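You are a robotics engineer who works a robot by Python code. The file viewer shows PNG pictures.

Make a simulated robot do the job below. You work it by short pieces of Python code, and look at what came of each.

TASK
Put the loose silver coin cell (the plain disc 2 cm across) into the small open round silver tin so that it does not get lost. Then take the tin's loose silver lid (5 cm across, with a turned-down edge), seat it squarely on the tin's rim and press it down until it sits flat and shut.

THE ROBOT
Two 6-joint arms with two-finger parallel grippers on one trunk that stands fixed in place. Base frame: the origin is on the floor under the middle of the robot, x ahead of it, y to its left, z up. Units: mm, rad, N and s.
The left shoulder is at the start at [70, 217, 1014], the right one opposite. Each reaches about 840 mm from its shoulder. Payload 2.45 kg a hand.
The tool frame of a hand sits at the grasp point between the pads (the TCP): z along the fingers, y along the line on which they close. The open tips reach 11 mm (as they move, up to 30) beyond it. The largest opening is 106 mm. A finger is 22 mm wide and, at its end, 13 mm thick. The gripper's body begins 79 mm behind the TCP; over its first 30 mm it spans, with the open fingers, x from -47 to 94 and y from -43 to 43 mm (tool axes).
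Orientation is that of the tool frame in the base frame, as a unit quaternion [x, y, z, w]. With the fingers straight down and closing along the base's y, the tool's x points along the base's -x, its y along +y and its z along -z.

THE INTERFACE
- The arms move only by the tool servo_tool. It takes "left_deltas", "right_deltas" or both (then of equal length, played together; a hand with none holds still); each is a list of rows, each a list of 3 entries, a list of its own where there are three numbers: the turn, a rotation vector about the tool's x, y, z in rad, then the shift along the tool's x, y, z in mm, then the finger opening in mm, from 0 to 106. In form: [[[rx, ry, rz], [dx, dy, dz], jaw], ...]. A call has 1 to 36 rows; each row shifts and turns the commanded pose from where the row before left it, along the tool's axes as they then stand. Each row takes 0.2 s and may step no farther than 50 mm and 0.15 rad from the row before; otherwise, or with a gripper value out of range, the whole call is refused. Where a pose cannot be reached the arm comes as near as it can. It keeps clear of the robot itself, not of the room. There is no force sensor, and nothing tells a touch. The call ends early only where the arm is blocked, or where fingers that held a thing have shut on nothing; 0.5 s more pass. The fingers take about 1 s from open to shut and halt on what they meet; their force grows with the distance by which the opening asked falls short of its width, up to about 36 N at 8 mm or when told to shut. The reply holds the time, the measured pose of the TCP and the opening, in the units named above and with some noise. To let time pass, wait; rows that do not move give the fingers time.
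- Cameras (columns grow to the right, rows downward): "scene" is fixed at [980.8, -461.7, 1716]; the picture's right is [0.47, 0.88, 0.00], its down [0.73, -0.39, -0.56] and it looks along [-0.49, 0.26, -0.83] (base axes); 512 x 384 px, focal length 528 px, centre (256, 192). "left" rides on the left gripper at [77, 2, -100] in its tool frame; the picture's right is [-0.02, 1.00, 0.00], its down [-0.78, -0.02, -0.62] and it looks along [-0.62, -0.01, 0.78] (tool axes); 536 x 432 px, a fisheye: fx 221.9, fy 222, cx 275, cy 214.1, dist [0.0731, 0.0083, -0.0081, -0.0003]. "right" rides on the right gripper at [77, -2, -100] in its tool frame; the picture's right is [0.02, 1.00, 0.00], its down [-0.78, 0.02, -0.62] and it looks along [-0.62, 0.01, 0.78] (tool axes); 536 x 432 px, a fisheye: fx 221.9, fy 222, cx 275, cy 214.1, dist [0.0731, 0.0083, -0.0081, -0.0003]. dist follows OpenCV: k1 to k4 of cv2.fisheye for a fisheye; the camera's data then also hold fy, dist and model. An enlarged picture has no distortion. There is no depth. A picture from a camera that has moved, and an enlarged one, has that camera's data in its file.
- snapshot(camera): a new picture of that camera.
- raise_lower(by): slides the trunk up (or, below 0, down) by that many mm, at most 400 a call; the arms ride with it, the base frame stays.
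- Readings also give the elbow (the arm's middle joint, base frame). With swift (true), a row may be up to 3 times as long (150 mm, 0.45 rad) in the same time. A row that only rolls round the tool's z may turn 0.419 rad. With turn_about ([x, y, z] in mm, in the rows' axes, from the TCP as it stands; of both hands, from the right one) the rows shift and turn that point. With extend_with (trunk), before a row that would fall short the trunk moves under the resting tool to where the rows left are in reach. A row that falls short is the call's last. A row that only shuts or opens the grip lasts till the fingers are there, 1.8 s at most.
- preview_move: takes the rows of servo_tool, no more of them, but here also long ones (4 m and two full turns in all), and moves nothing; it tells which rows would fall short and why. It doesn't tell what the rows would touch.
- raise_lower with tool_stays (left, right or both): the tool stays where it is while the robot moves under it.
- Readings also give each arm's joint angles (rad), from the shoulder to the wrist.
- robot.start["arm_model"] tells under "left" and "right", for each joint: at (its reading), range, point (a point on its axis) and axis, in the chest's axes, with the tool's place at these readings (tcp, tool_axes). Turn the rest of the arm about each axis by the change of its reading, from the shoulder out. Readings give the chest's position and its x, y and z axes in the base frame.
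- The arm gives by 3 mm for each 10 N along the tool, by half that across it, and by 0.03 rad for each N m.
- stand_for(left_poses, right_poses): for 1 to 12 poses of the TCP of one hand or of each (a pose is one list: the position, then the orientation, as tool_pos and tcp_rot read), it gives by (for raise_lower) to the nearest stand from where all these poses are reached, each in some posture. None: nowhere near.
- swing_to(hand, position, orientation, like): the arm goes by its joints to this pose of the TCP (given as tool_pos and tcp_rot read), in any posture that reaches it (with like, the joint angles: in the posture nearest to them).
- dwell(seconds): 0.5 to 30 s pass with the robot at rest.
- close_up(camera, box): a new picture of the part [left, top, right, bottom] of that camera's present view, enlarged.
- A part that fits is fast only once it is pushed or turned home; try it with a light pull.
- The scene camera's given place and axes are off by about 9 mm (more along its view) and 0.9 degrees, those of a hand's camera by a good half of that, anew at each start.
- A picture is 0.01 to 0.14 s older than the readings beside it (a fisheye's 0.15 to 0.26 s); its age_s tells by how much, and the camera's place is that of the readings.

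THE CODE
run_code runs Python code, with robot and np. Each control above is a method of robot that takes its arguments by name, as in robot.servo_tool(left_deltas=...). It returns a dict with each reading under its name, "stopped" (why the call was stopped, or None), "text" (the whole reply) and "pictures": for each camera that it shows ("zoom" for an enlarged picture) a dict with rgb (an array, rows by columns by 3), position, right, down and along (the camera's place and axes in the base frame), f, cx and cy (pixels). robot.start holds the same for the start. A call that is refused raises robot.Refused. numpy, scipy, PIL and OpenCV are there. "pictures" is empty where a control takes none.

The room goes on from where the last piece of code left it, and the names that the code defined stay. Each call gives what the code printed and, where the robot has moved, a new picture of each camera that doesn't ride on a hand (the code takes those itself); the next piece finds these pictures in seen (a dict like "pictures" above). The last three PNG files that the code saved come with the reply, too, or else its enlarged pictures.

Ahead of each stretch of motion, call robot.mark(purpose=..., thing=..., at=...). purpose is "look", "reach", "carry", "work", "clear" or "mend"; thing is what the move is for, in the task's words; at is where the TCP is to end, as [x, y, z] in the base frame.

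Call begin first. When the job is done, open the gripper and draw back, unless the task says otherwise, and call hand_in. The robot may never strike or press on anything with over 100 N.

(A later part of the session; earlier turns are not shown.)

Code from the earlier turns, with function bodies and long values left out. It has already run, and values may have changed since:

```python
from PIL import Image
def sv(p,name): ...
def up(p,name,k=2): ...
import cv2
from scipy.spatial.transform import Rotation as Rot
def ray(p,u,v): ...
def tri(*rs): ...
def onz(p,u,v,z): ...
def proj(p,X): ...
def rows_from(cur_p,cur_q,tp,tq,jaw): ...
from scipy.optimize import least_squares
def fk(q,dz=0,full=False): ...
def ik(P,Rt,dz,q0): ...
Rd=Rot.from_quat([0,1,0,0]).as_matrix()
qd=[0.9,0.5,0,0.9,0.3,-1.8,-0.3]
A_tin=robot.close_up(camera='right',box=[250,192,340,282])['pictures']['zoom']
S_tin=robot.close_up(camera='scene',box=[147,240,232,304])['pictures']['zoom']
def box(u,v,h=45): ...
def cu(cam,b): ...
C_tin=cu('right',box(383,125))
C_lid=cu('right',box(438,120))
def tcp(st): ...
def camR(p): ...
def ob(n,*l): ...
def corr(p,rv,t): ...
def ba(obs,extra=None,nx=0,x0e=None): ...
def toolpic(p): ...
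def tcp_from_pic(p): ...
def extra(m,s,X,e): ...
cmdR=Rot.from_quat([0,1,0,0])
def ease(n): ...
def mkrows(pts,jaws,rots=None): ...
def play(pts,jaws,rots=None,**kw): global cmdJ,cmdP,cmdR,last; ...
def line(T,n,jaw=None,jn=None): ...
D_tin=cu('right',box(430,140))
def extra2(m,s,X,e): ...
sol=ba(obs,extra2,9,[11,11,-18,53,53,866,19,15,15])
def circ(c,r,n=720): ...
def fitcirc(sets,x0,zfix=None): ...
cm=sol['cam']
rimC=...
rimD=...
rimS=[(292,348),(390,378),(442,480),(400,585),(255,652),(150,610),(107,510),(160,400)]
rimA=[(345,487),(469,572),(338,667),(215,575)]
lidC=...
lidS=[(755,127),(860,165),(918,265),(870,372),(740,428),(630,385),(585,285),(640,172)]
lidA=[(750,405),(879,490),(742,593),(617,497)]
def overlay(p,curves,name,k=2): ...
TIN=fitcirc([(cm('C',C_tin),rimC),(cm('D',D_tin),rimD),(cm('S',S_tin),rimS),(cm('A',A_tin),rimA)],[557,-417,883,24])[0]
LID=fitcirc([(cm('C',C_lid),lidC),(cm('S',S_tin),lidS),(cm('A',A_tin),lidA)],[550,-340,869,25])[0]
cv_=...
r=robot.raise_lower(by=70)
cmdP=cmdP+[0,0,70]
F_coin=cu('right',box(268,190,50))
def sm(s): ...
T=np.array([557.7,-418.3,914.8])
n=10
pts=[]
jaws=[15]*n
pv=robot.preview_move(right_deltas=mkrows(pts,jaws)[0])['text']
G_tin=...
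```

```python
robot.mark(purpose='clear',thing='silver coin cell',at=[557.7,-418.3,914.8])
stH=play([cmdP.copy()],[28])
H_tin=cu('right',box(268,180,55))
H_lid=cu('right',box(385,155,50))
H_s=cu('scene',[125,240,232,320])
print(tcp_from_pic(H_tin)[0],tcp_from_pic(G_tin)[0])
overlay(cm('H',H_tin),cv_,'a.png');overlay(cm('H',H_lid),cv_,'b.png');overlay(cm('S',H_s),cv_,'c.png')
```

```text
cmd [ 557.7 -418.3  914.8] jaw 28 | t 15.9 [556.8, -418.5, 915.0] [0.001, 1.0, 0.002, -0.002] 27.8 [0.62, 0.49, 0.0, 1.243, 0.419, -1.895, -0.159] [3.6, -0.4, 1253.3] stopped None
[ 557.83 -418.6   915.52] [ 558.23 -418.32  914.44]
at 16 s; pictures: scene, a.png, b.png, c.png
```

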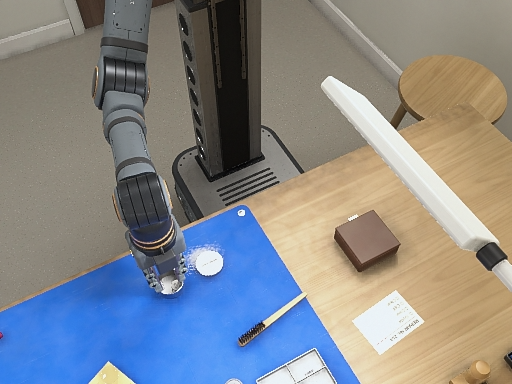

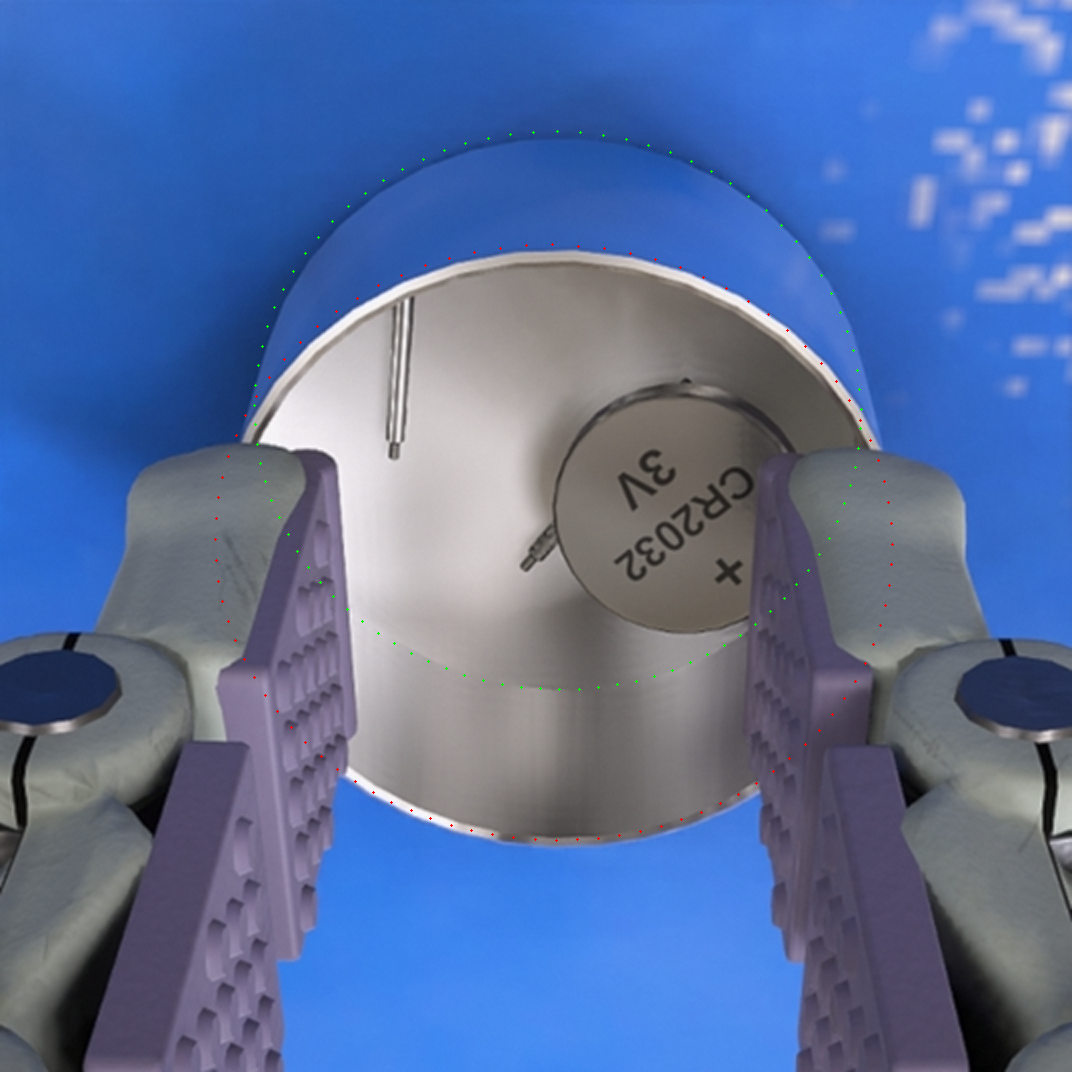

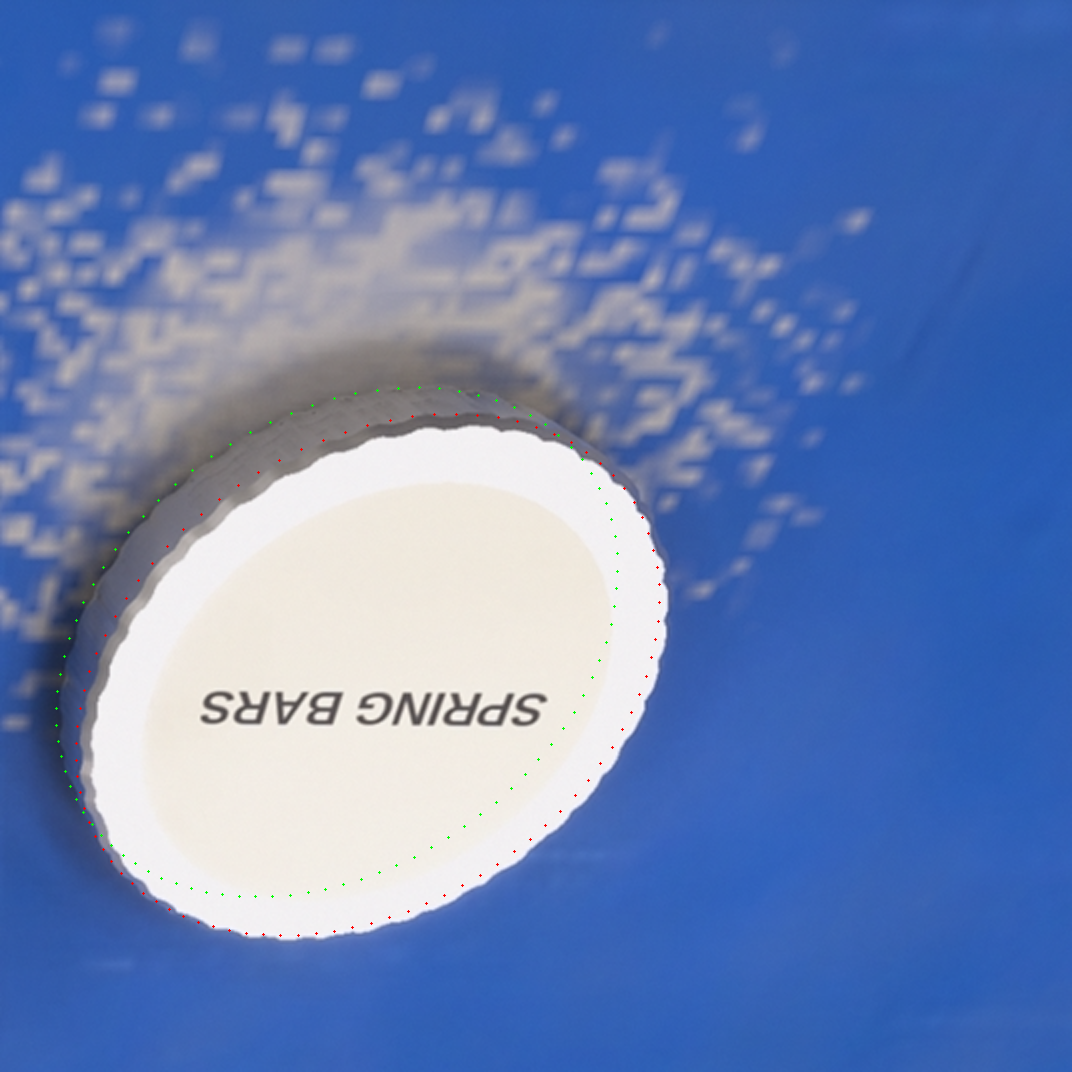

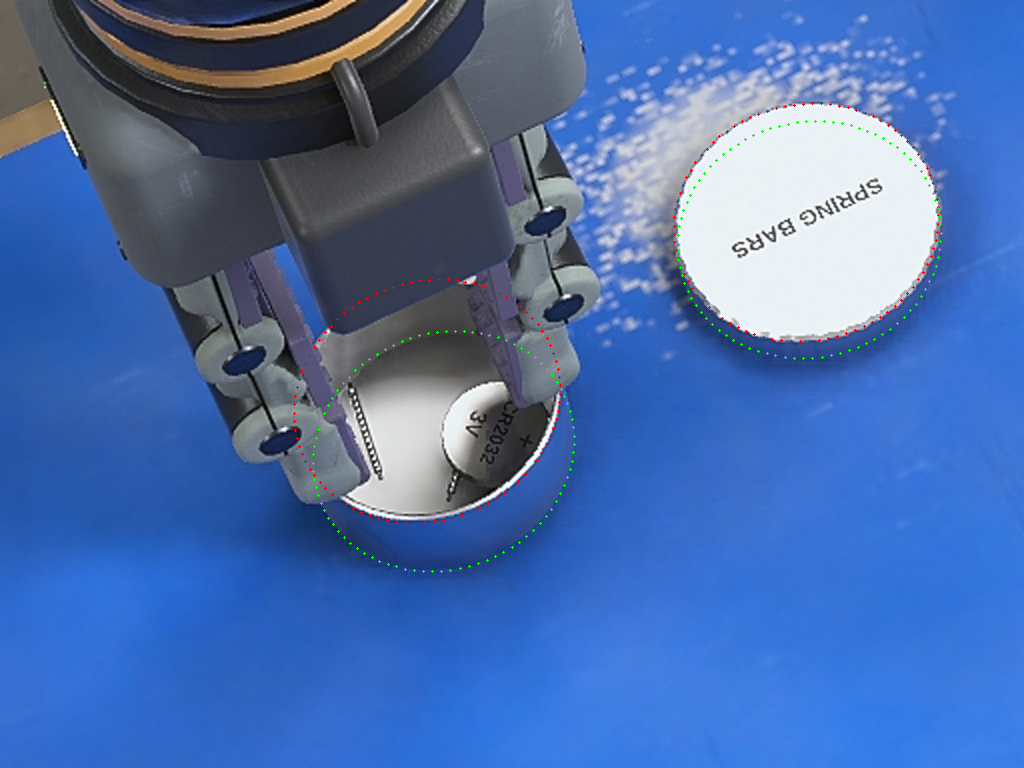

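```python
H2_tin=cu('right',box(268,170,45))
H2_s=cu('scene',[128,252,213,316])
def ang(a,b): d=a-b;return np.degrees(np.arctan2(d[1],d[0])),np.linalg.norm(d)
a,b=onz(cm('C',C_tin),282/2,665/2,862.9),onz(cm('C',C_tin),457/2,496/2,862.9);print('before',a,b,ang(a,b))
a,b=onz(cm('H',H_tin),394/2,459/2,862.9),onz(cm('H',H_tin),404/2,299/2,862.9);print('now',a,b,ang(a,b))
a,b=onz(cm('S',H_s),380/2,480/2,862.9),onz(cm('S',H_s),351/2,387/2,862.9);print('now',a,b,ang(a,b))
up(H2_tin,'a.png');up(H2_s,'b.png')
```

```text
before [ 563.38 -428.05  862.9 ] [ 546.87 -415.07  862.9 ] (np.float64(-38.17870083707636), np.float64(20.99958427944774))
now [ 559.05 -431.27  862.9 ] [ 545.81 -429.8   862.9 ] (np.float64(-6.350636310749238), np.float64(13.322320752169556))
now [ 558.47 -431.05  862.9 ] [ 538.63 -428.59  862.9 ] (np.float64(-7.05777873579061), np.float64(19.992946759850334))
at 16 s; pictures: a.png, b.png
```

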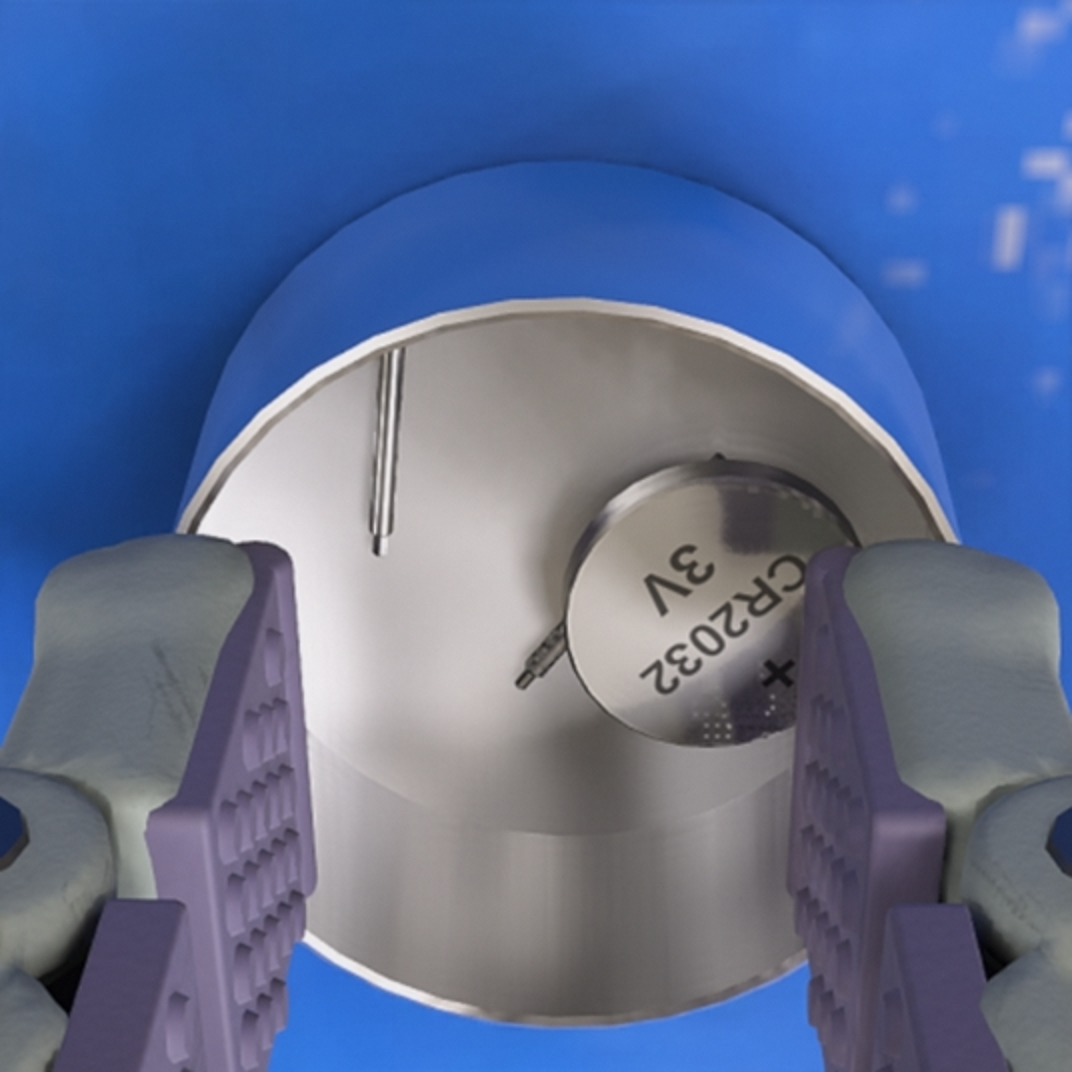

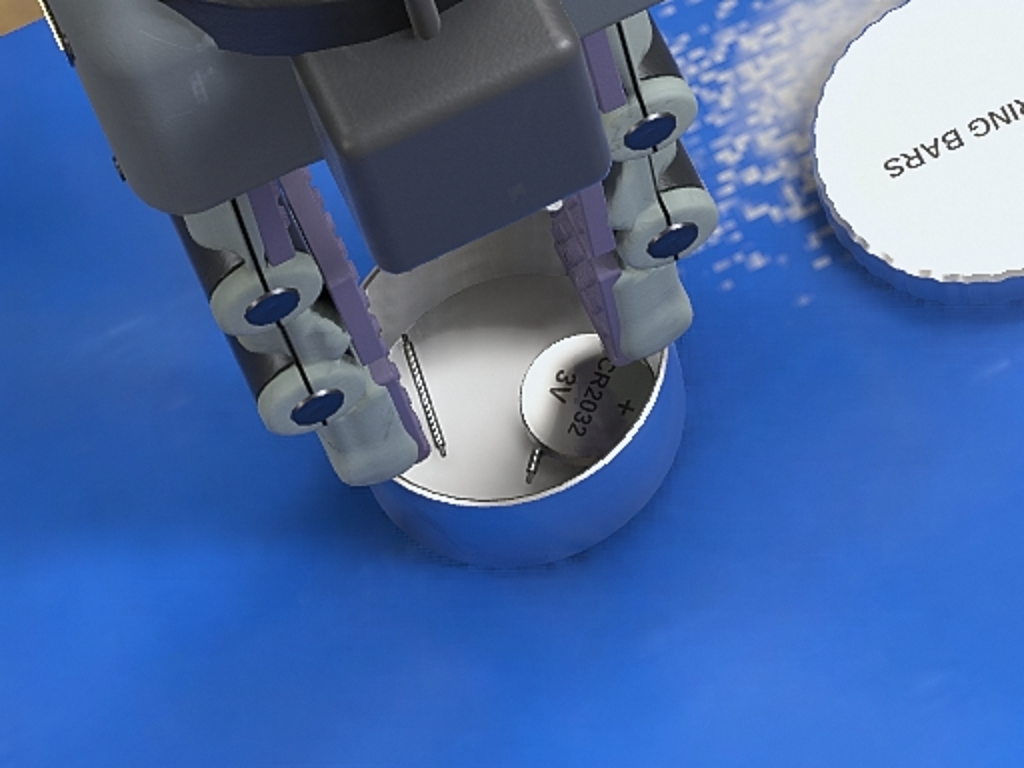

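```python
T=np.array([551.0,-340.2,891.0]);n=11
pts=[];jaws=[]
for i in range(1,n+1):
    s=i/n
    z=cmdP[2]+6*sm(s/0.3)+(T[2]-cmdP[2]-6)*sm((s-0.55)/0.45)
    pts.append(np.r_[cmdP[:2]+(T-cmdP)[:2]*sm((s-0.05)/0.6),z]);jaws.append(28+32*min(1,s/0.5))
print(np.array(pts))
pv=robot.preview_move(right_deltas=mkrows(pts,jaws)[0])['text'];print(pv)
if 'every row' in pv:
    robot.mark(purpose='reach',thing="tin's silver lid",at=list(map(float,T)))
    stI=play(pts,jaws)
    I_lid=cu('right',box(268,185,62))
    I_s=cu('scene',[140,225,247,305])
    overlay(cm('I',I_lid),cv_,'a.png');overlay(cm('S',I_s),cv_,'c.png')
```

```text
[[ 557.61 -417.26  916.12]
 [ 556.87 -408.65  918.74]
 [ 555.62 -394.    920.66]
 [ 554.12 -376.59  920.8 ]
 [ 552.67 -359.66  920.8 ]
 [ 551.54 -346.49  920.8 ]
 [ 551.01 -340.32  917.93]
 [ 551.   -340.2   910.57]
 [ 551.   -340.2   901.66]
 [ 551.   -340.2   894.16]
 [ 551.   -340.2   891.  ]]
every row is in reach
cmd [ 551.  -340.2  891. ] jaw 60 | t 18.7 [550.2, -340.2, 890.0] [0.001, 1.0, -0.001, -0.002] 60.7 [0.527, 0.325, 0.0, 1.386, 0.295, -1.923, -0.061] [3.5, 0.7, 1252.6] stopped None
at 19 s; pictures: scene, a.png, c.png
```

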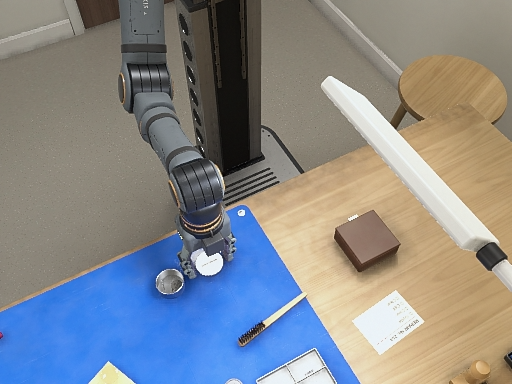

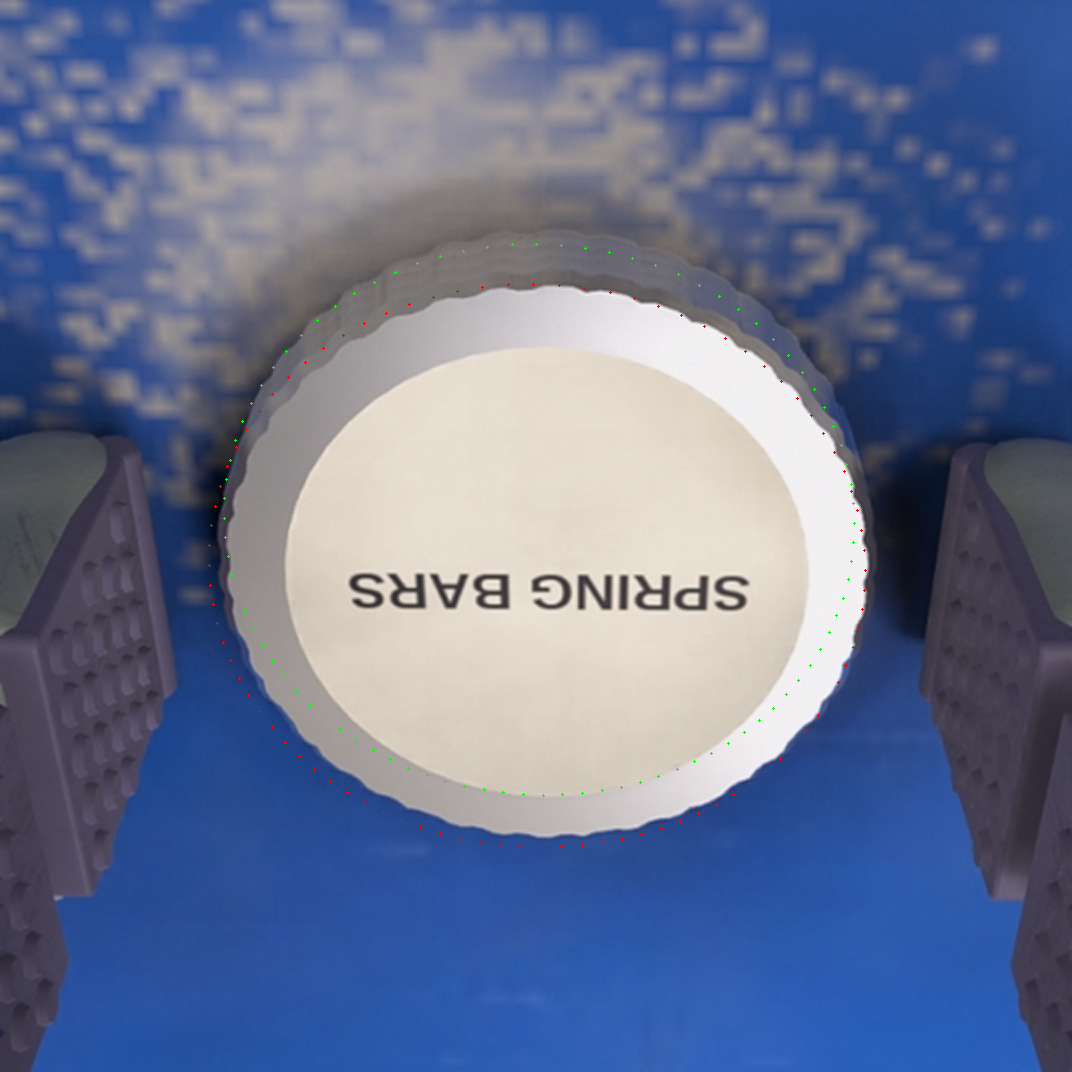

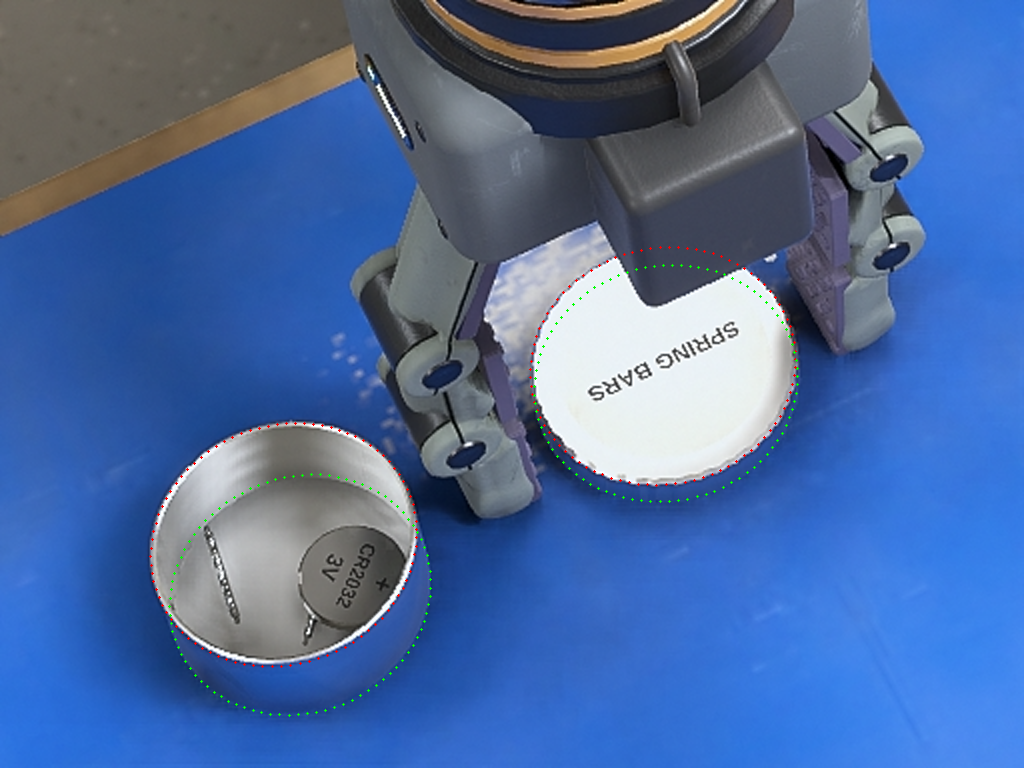

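```python
robot.mark(purpose='reach',thing="tin's silver lid",at=[551.0,-340.2,891.0])
stJ=play([cmdP.copy()],[41])
J_lid=cu('right',box(268,185,62))
J_s=cu('scene',[140,225,247,305])
m=sol['m']
def tp(p): return corr(toolpic(p),m[:3],m[3:])
def label_pts(p):
    im=cv2.GaussianBlur(p['rgb'].astype(np.float32),(0,0),1.0);d=im[...,0]-im[...,2]
    from scipy.ndimage import map_coordinates
    c=np.array([547,572])/2;out=[]
    for t in np.linspace(0,2*np.pi,72,endpoint=False):
        rr=np.linspace(0.85,1.15,121);u=c[0]+rr*130.5*np.cos(t);v=c[1]+rr*112*np.sin(t)
        pr=map_coordinates(d,[v-.5,u-.5],order=3);g=np.gradient(np.convolve(pr,np.ones(5)/5,'same'))[6:-6];i=np.argmin(g)+6;out.append((u[i],v[i]))
    return np.array(out)
def fit3d(p,pts,r,x0,tilt=True):
    rays=[ray(p,u,v) for u,v in pts];o=rays[0][0];D=np.array([d for _,d in rays])
    def f(x):
        n=np.array([x[3],x[4],1.]) if tilt else np.array([0,0,1.])
        X=o+D*(((x[:3]-o)@n)/(D@n))[:,None];return np.linalg.norm(X-x[:3],axis=1)-r
    s=least_squares(f,np.r_[x0,0,0] if tilt else x0,loss='soft_l1',f_scale=0.1);return s.x,np.median(abs(s.fun))
np.set_printoptions(precision=3)
for p in (I_lid,J_lid):
    print(fit3d(tp(p),label_pts(p),20,[0,0,22.]),fit3d(tp(p),label_pts(p),20,[0,0,22.],False))
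up(J_lid,'a.png');up(J_s,'b.png')
```

```text
cmd [ 551.  -340.2  891. ] jaw 41 | t 19.4 [551.3, -340.8, 889.8] [0.001, 1.0, -0.001, -0.001] 50.6 [0.527, 0.33, 0.0, 1.384, 0.304, -1.922, -0.061] [2.2, 1.0, 1252.1] stopped None
(array([-0.009, -0.036, 23.174, -0.009, -0.001]), np.float64(0.016320954686419142)) (array([ 0.166, -0.033, 22.856]), np.float64(0.03598579231978505))
(array([ 0.337, -0.105, 20.594,  0.   ,  0.022]), np.float64(0.019604582255704273)) (array([ 0.294, -0.046, 20.659]), np.float64(0.09402469817908177))
at 19 s; pictures: scene, a.png, b.png
```

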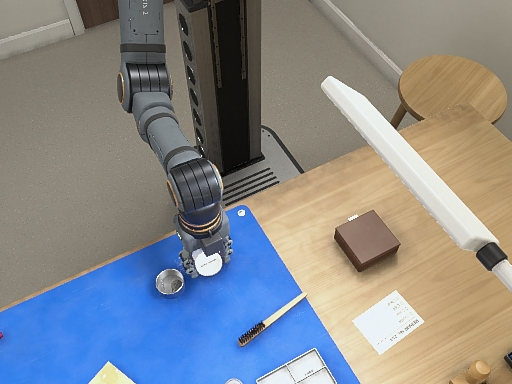

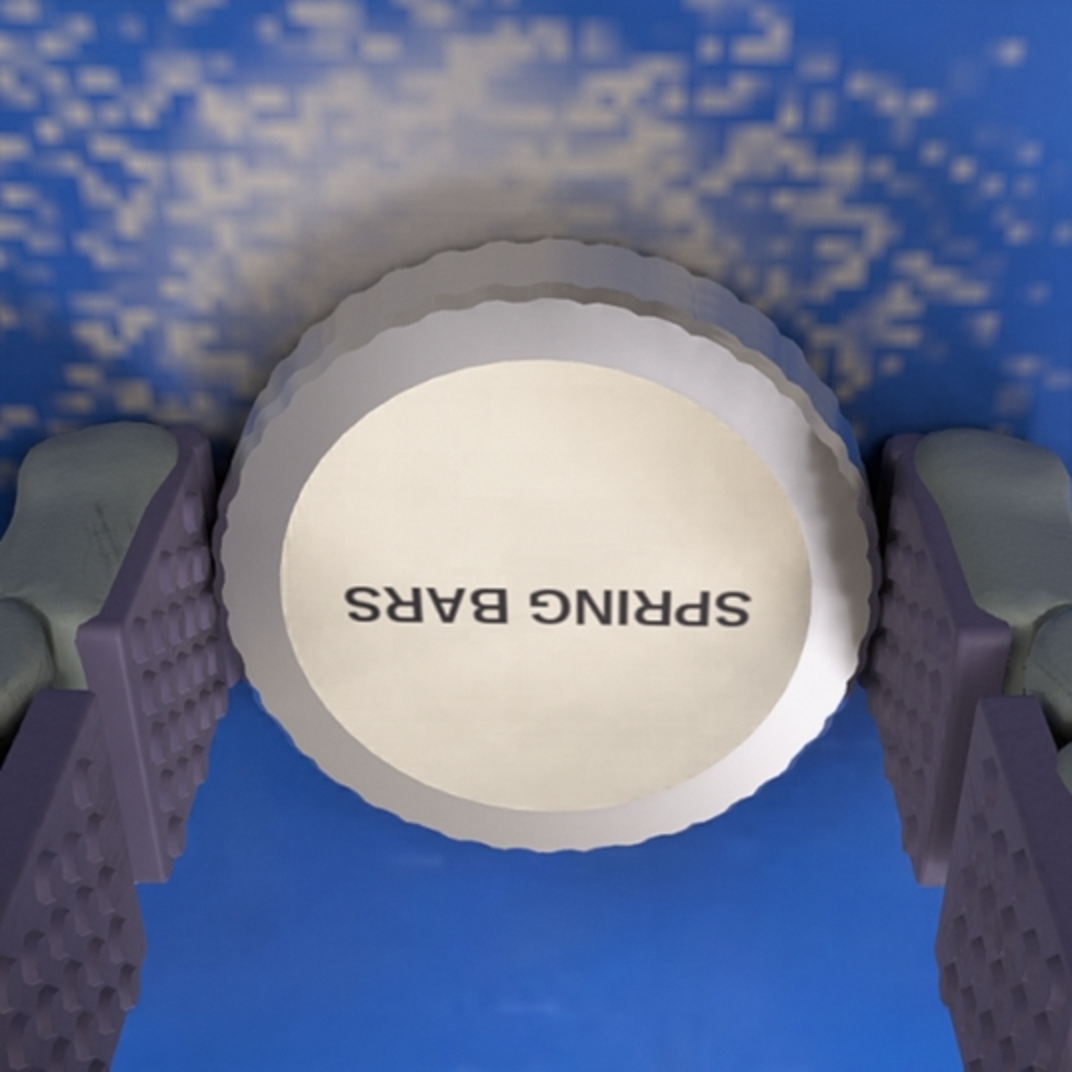

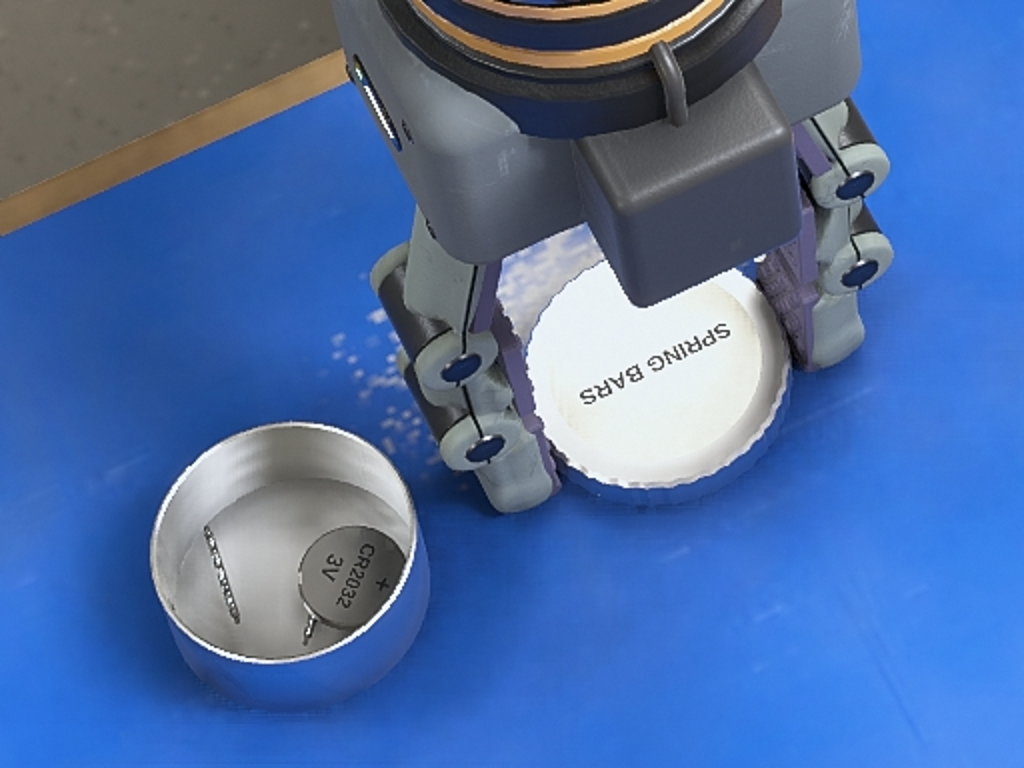

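```python
R0=Rot.from_quat([0,1,0,0]);rv=np.array([0.021,-0.006,0])
R1=R0*Rot.from_rotvec(rv)
off=R1.apply([0.3,0.05,28.1])
T=np.array([557.9-off[0],-418.2-off[1],915.5]);print(T)
n=12;pts=[];rots=[]
for i in range(1,n+1):
    s=i/n
    z=cmdP[2]+(922-cmdP[2])*sm(s/0.38)+(T[2]-922)*sm((s-0.7)/0.3)
    pts.append(np.r_[cmdP[:2]+(T-cmdP)[:2]*sm((s-0.25)/0.65),z]);rots.append(R0*Rot.from_rotvec(rv*sm((s-0.25)/0.6)))
jaws=[41]*n;print(np.array(pts))
pv=robot.preview_move(right_deltas=mkrows(pts,jaws,rots)[0])['text'];print(pv)
if 'every row' in pv:
    robot.mark(purpose='carry',thing="tin's silver lid",at=list(map(float,T)))
    stK=play(pts,jaws,rots)
    K_lid=cu('right',box(268,185,62))
    K_tin=cu('right',box(268,160,45))
    K_s=cu('scene',[128,252,213,316])
    print(tcp_from_pic(K_lid)[0],fit3d(tp(K_lid),label_pts(K_lid),20,[0,0,22.]))
    up(K_lid,'a.png');up(K_tin,'b.png');overlay(cm('S',K_s),cv_[:2],'c.png')
```

```text
[ 558.031 -417.66   915.5  ]
[[ 551.    -340.2    894.819]
 [ 551.    -340.2    903.659]
 [ 551.    -340.2    913.598]
 [ 551.317 -343.693  920.712]
 [ 552.15  -352.866  922.   ]
 [ 553.32  -365.761  922.   ]
 [ 554.651 -380.419  922.   ]
 [ 555.964 -394.881  922.   ]
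 [ 557.081 -407.189  921.519]
 [ 557.825 -415.383  919.289]
 [ 558.031 -417.66   916.726]
 [ 558.031 -417.66   915.5  ]]
every row is in reach
cmd [ 558.031 -417.66   915.5  ] jaw 41 | t 22.2 [557.7, -418.3, 916.4] [0.0, 1.0, -0.011, 0.002] 50.6 [0.611, 0.483, 0.0, 1.264, 0.393, -1.895, -0.155] [2.5, 0.6, 1252.8] stopped None
[ 558.314 -416.181  916.324] (array([ 0.37 , -0.162, 20.585,  0.001,  0.021]), np.float64(0.015747609652697392))
at 22 s; pictures: scene, a.png, b.png, c.png
```

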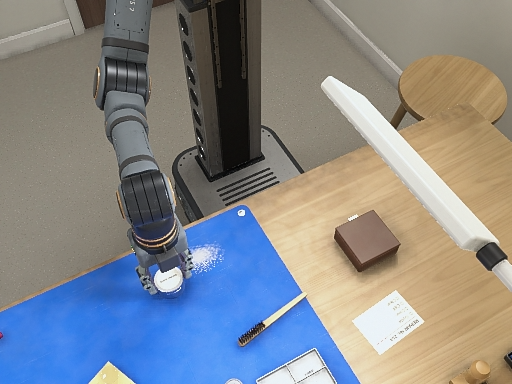

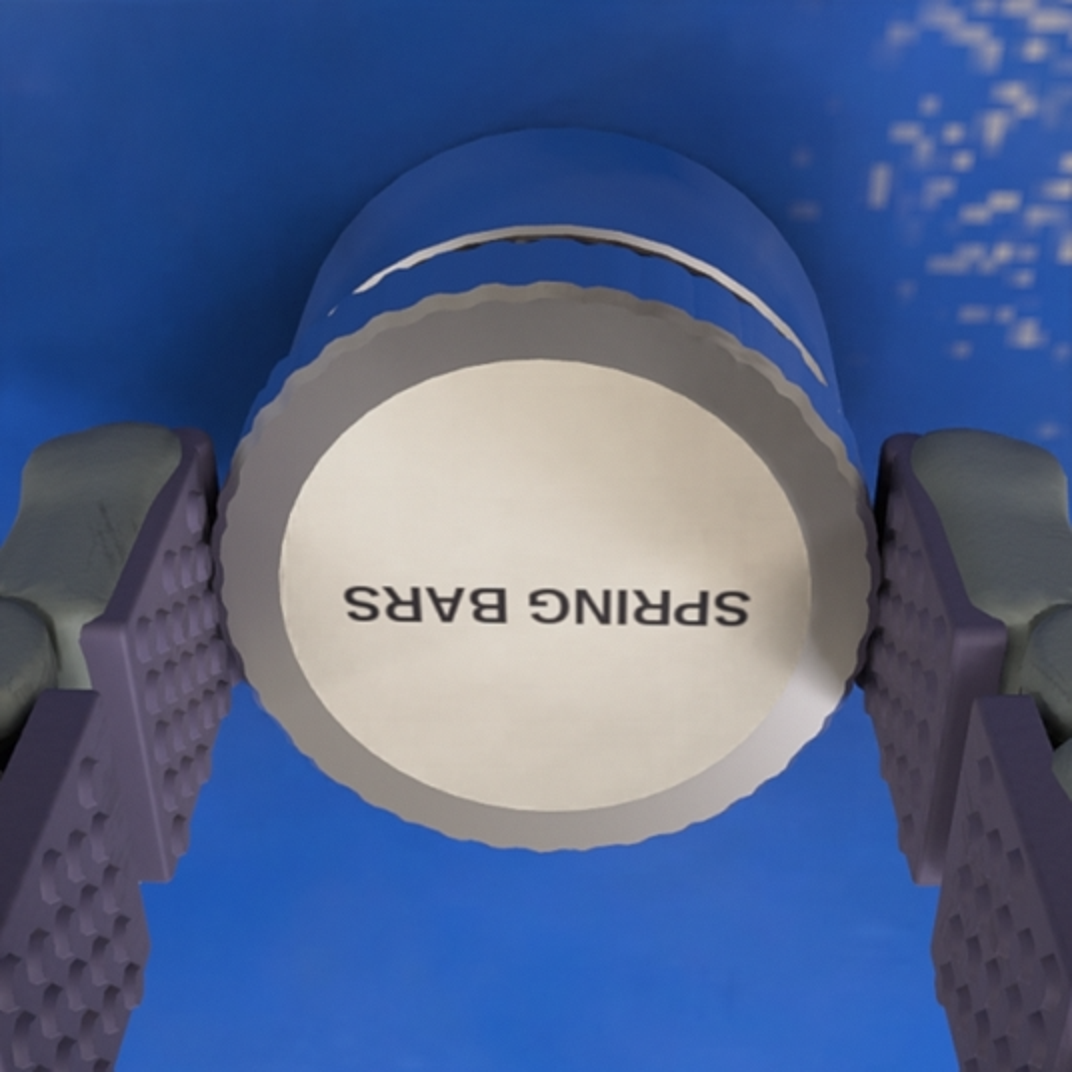

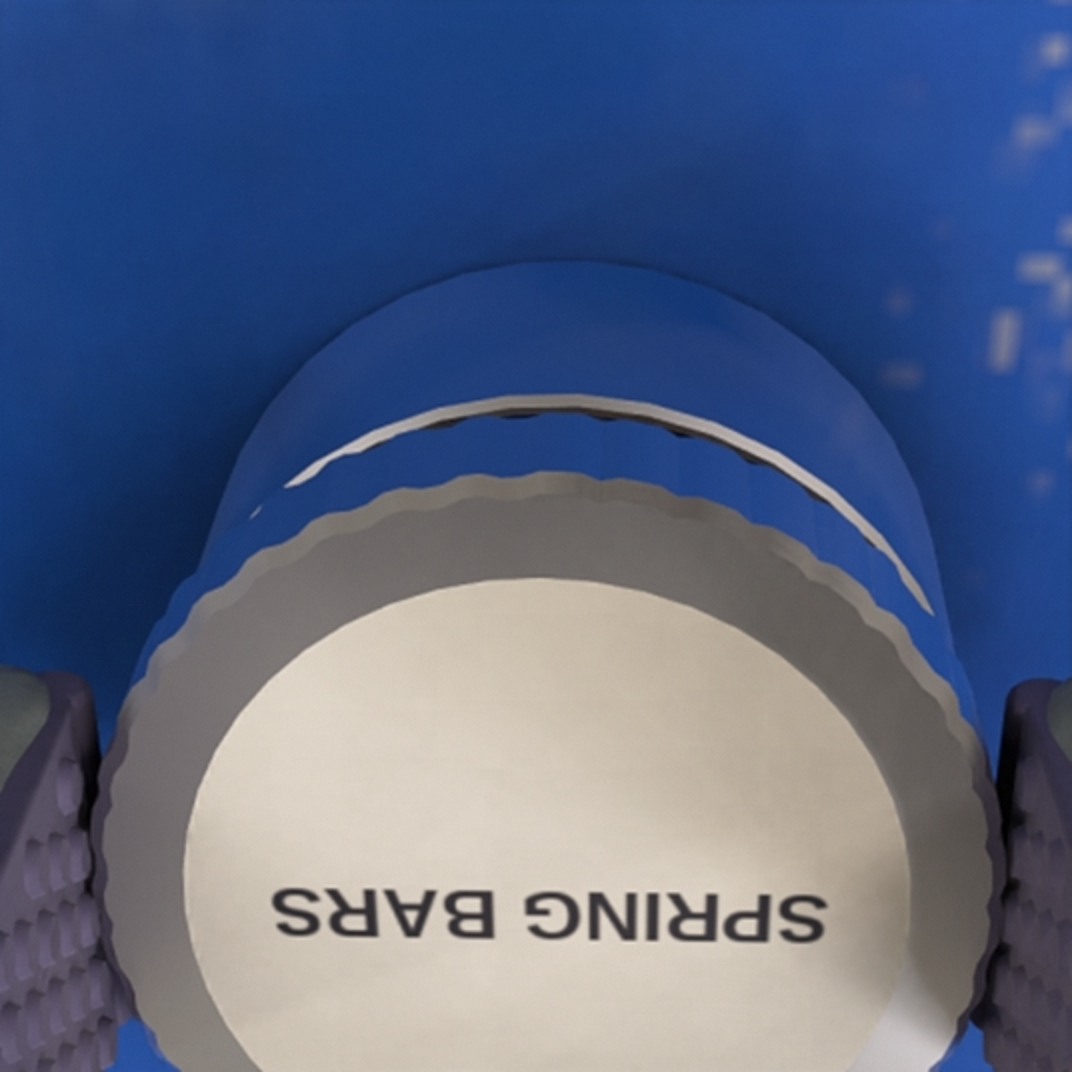

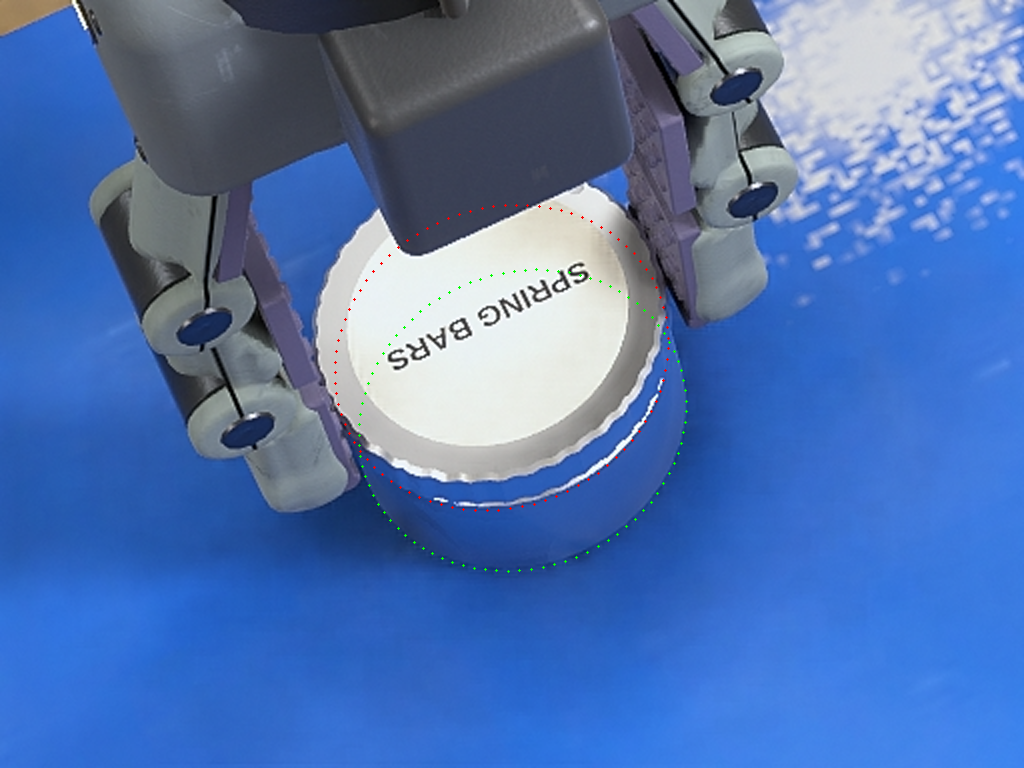

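```python
r=robot.dwell(seconds=0.5);print(r['right_tool_pos'],r['right_tcp_rot'])
K_lid=cu('right',box(268,185,62));K_tin=cu('right',box(268,160,45));K_s=cu('scene',[128,252,213,316])
from scipy.ndimage import map_coordinates
def edge_pts(p,c,r,n,angs,chan,sign,span=1.5):
    # search radially (in 3D plane with normal n) for strongest edge
    im=cv2.GaussianBlur(p['rgb'].astype(np.float32),(0,0),0.7);d=im@np.array(chan,np.float32)
    n=np.array(n,float);n/=np.linalg.norm(n);e1=np.array([1.,0,0]);e1-=n*(e1@n);e1/=np.linalg.norm(e1);e2=np.cross(n,e1)
    out=[]
    for t in np.radians(angs):
        rr=r+np.linspace(-span,span,121);uv=proj(p,np.array(c)+rr[:,None]*(e1*np.cos(t)+e2*np.sin(t)))
        pr=map_coordinates(d,[uv[:,1]-.5,uv[:,0]-.5],order=3);g=sign*np.gradient(pr);out.append(uv[np.argmax(g)])
    return np.array(out)
def fitplane(p,pts,z,r=None):
    X=np.array([onz(p,u,v,z) for u,v in pts])[:,:2]
    c0=np.array([557.7,-418.3])
    if r is None: s=least_squares(lambda x:np.linalg.norm(X-x[:2],axis=1)-x[2],np.r_[c0,22],loss='soft_l1',f_scale=0.1)
    else: s=least_squares(lambda x:np.linalg.norm(X-x[:2],axis=1)-r,c0,loss='soft_l1',f_scale=0.1)
    return s.x,round(float(np.median(abs(s.fun))),3)
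def handpic(p):
    q=tp(p);q=dict(q);R=cmdR.as_matrix()
    q['position']=cmdP+R@q['position']
    for k in ('right','down','along'): q[k]=R@q[k]
    return q
hk=handpic(K_tin);hl=handpic(K_lid);sk=cm('S',K_s)
lab_h=label_pts(K_lid)
rim_h=edge_pts(hk,[557.7,-418.0,883.1],24,[0,0,1],np.arange(125,222,3),[1,0,0],-1)
lab_s=edge_pts(sk,[557.8,-418.3,895],20,[0,0,1],np.arange(-60,135,4),[1,1,1],-1)
rim_s=edge_pts(cm('S',S_tin),[557.7,-418.2,883.1],24,[0,0,1],np.arange(0,360,5),[1,0,0],-1)
rim_H=edge_pts(cm('H',H2_tin),[558.2,-418.0,883.1],24,[0,0,1],np.r_[np.arange(115,245,4),np.arange(-40,40,4)],[1,0,0],-1)
print('rim radius check',fitplane(cm('H',H2_tin),rim_H,883.1))
print('scene rim',fitplane(cm('S',S_tin),rim_s,883.1))
for z in (894,895,896): print('scene label',z,fitplane(sk,lab_s,z))
print('hand label',fitplane(hl,lab_h,cmdP[2]-20.6))
for z in (882.1,883.1,884.1): print('hand rim',z,fitplane(hk,rim_h,z,24.0),fitplane(hk,rim_h,z))
def show(p,ptsl,name):
    im=cv2.resize(p['rgb'],None,fx=2,fy=2,interpolation=cv2.INTER_CUBIC)
    for u,v in ptsl: cv2.circle(im,(int(round(u*2-.5)),int(round(v*2-.5))),1,(255,0,0),-1)
    Image.fromarray(im).save(name)
show(K_tin,rim_h,'a.png');show(K_s,lab_s,'b.png')
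```

```text
[557.7, -418.2, 916.3] [0.0, 1.0, -0.011, 0.002]
rim radius check (array([ 558.153, -417.641,   24.132]), 0.042)
scene rim (array([ 557.552, -418.112,   23.839]), 0.117)
scene label 894 (array([ 557.058, -418.143,   19.864]), 0.066)
scene label 895 (array([ 557.567, -418.203,   19.84 ]), 0.066)
scene label 896 (array([ 558.077, -418.262,   19.816]), 0.066)
hand label (array([ 557.806, -418.25 ,   20.035]), 0.026)
hand rim 882.1 (array([ 558.018, -418.009]), 0.04) (array([ 558.886, -418.152,   24.807]), 0.033)
hand rim 883.1 (array([ 557.636, -417.998]), 0.033) (array([ 558.292, -418.112,   24.612]), 0.033)
hand rim 884.1 (array([ 557.253, -417.991]), 0.027) (array([ 557.698, -418.072,   24.417]), 0.032)
at 23 s; pictures: scene, a.png, b.png
```

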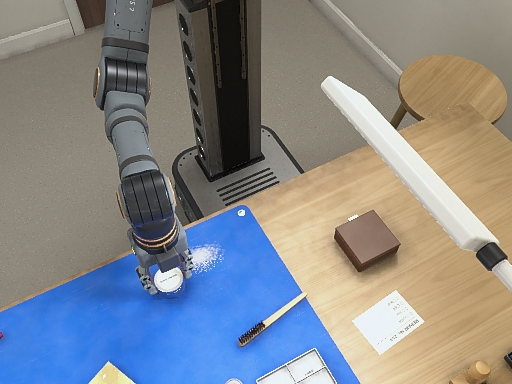

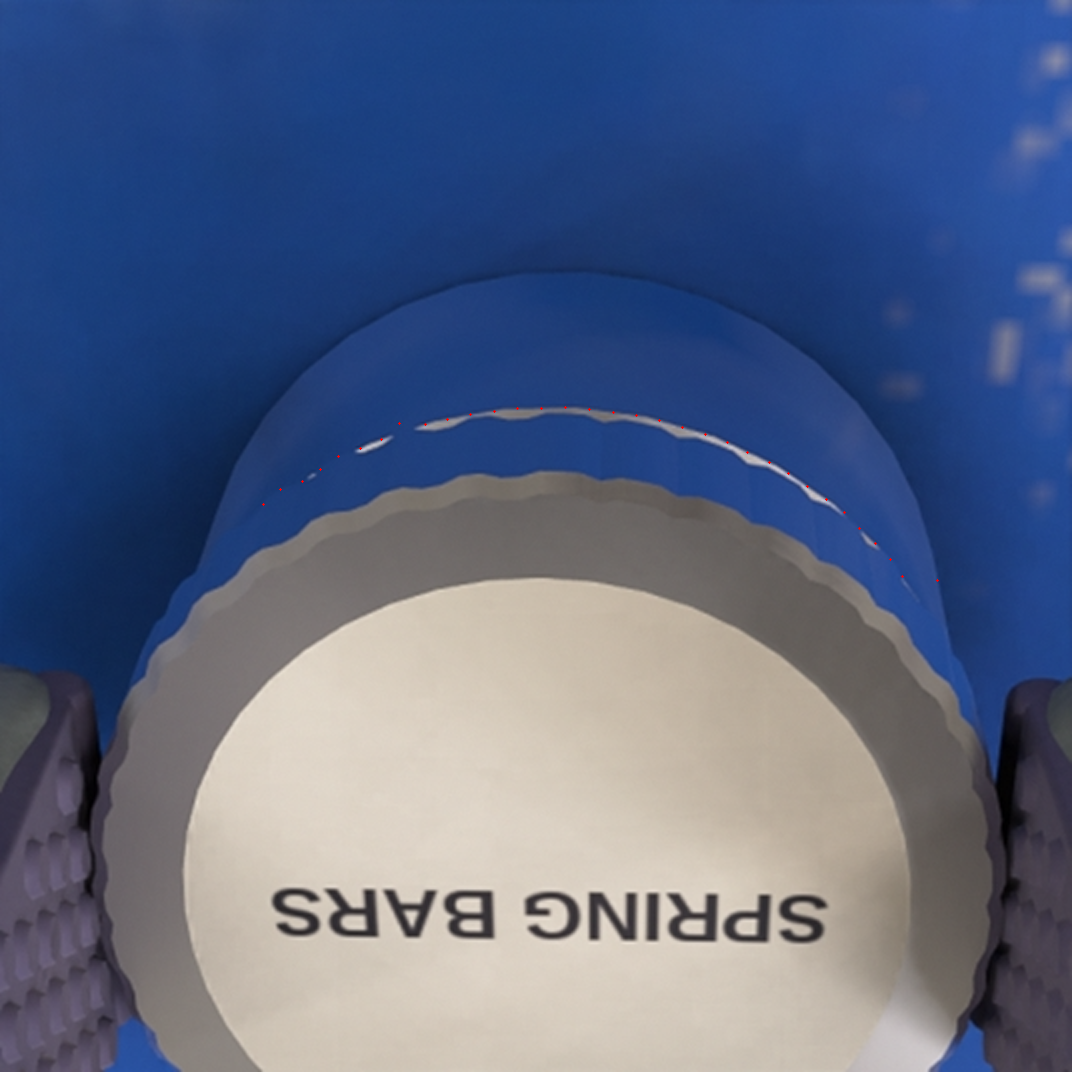

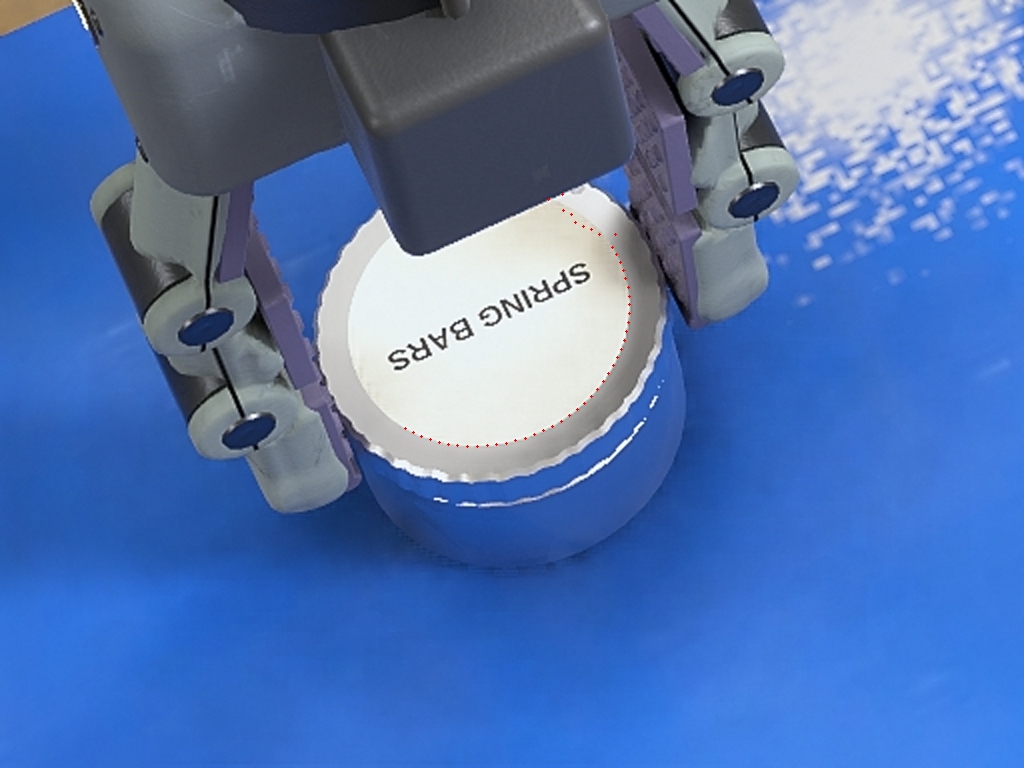

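```python
T=np.array([558.0,-417.5,905.0])
robot.mark(purpose='work',thing="tin's silver lid",at=[558.0,-417.5,904.5])
pts,jaws=line(T,6)
stL=play(pts,jaws)
def look(tag):
    L=cu('right',box(268,185,62));Tn=cu('right',box(268,160,45));S=cu('scene',[128,252,213,316])
    print(tag,'tcp by pic',tcp_from_pic(L)[0],'label in tool',fit3d(tp(L),label_pts(L),20,[0,0,22.]))
    return L,Tn,S
L_lid,L_tin,L_s=look('L')
up(L_lid,'a.png');up(L_tin,'b.png');overlay(cm('S',L_s),cv_[1:2]+[(circ([557.55,-418.1,884],19.85,60),(255,0,0))],'c.png')
```

```text
cmd [ 558.  -417.5  905. ] jaw 41 | t 24.1 [558.5, -417.4, 906.2] [0.0, 1.0, -0.011, 0.003] 50.6 [0.602, 0.476, 0.0, 1.248, 0.387, -1.869, -0.161] [2.1, 0.9, 1252.8] stopped None
L tcp by pic [ 559.086 -415.477  906.156] label in tool (array([ 0.318, -0.164, 20.564,  0.011,  0.023]), np.float64(0.019969197188052235))
at 24 s; pictures: scene, a.png, b.png, c.png
```

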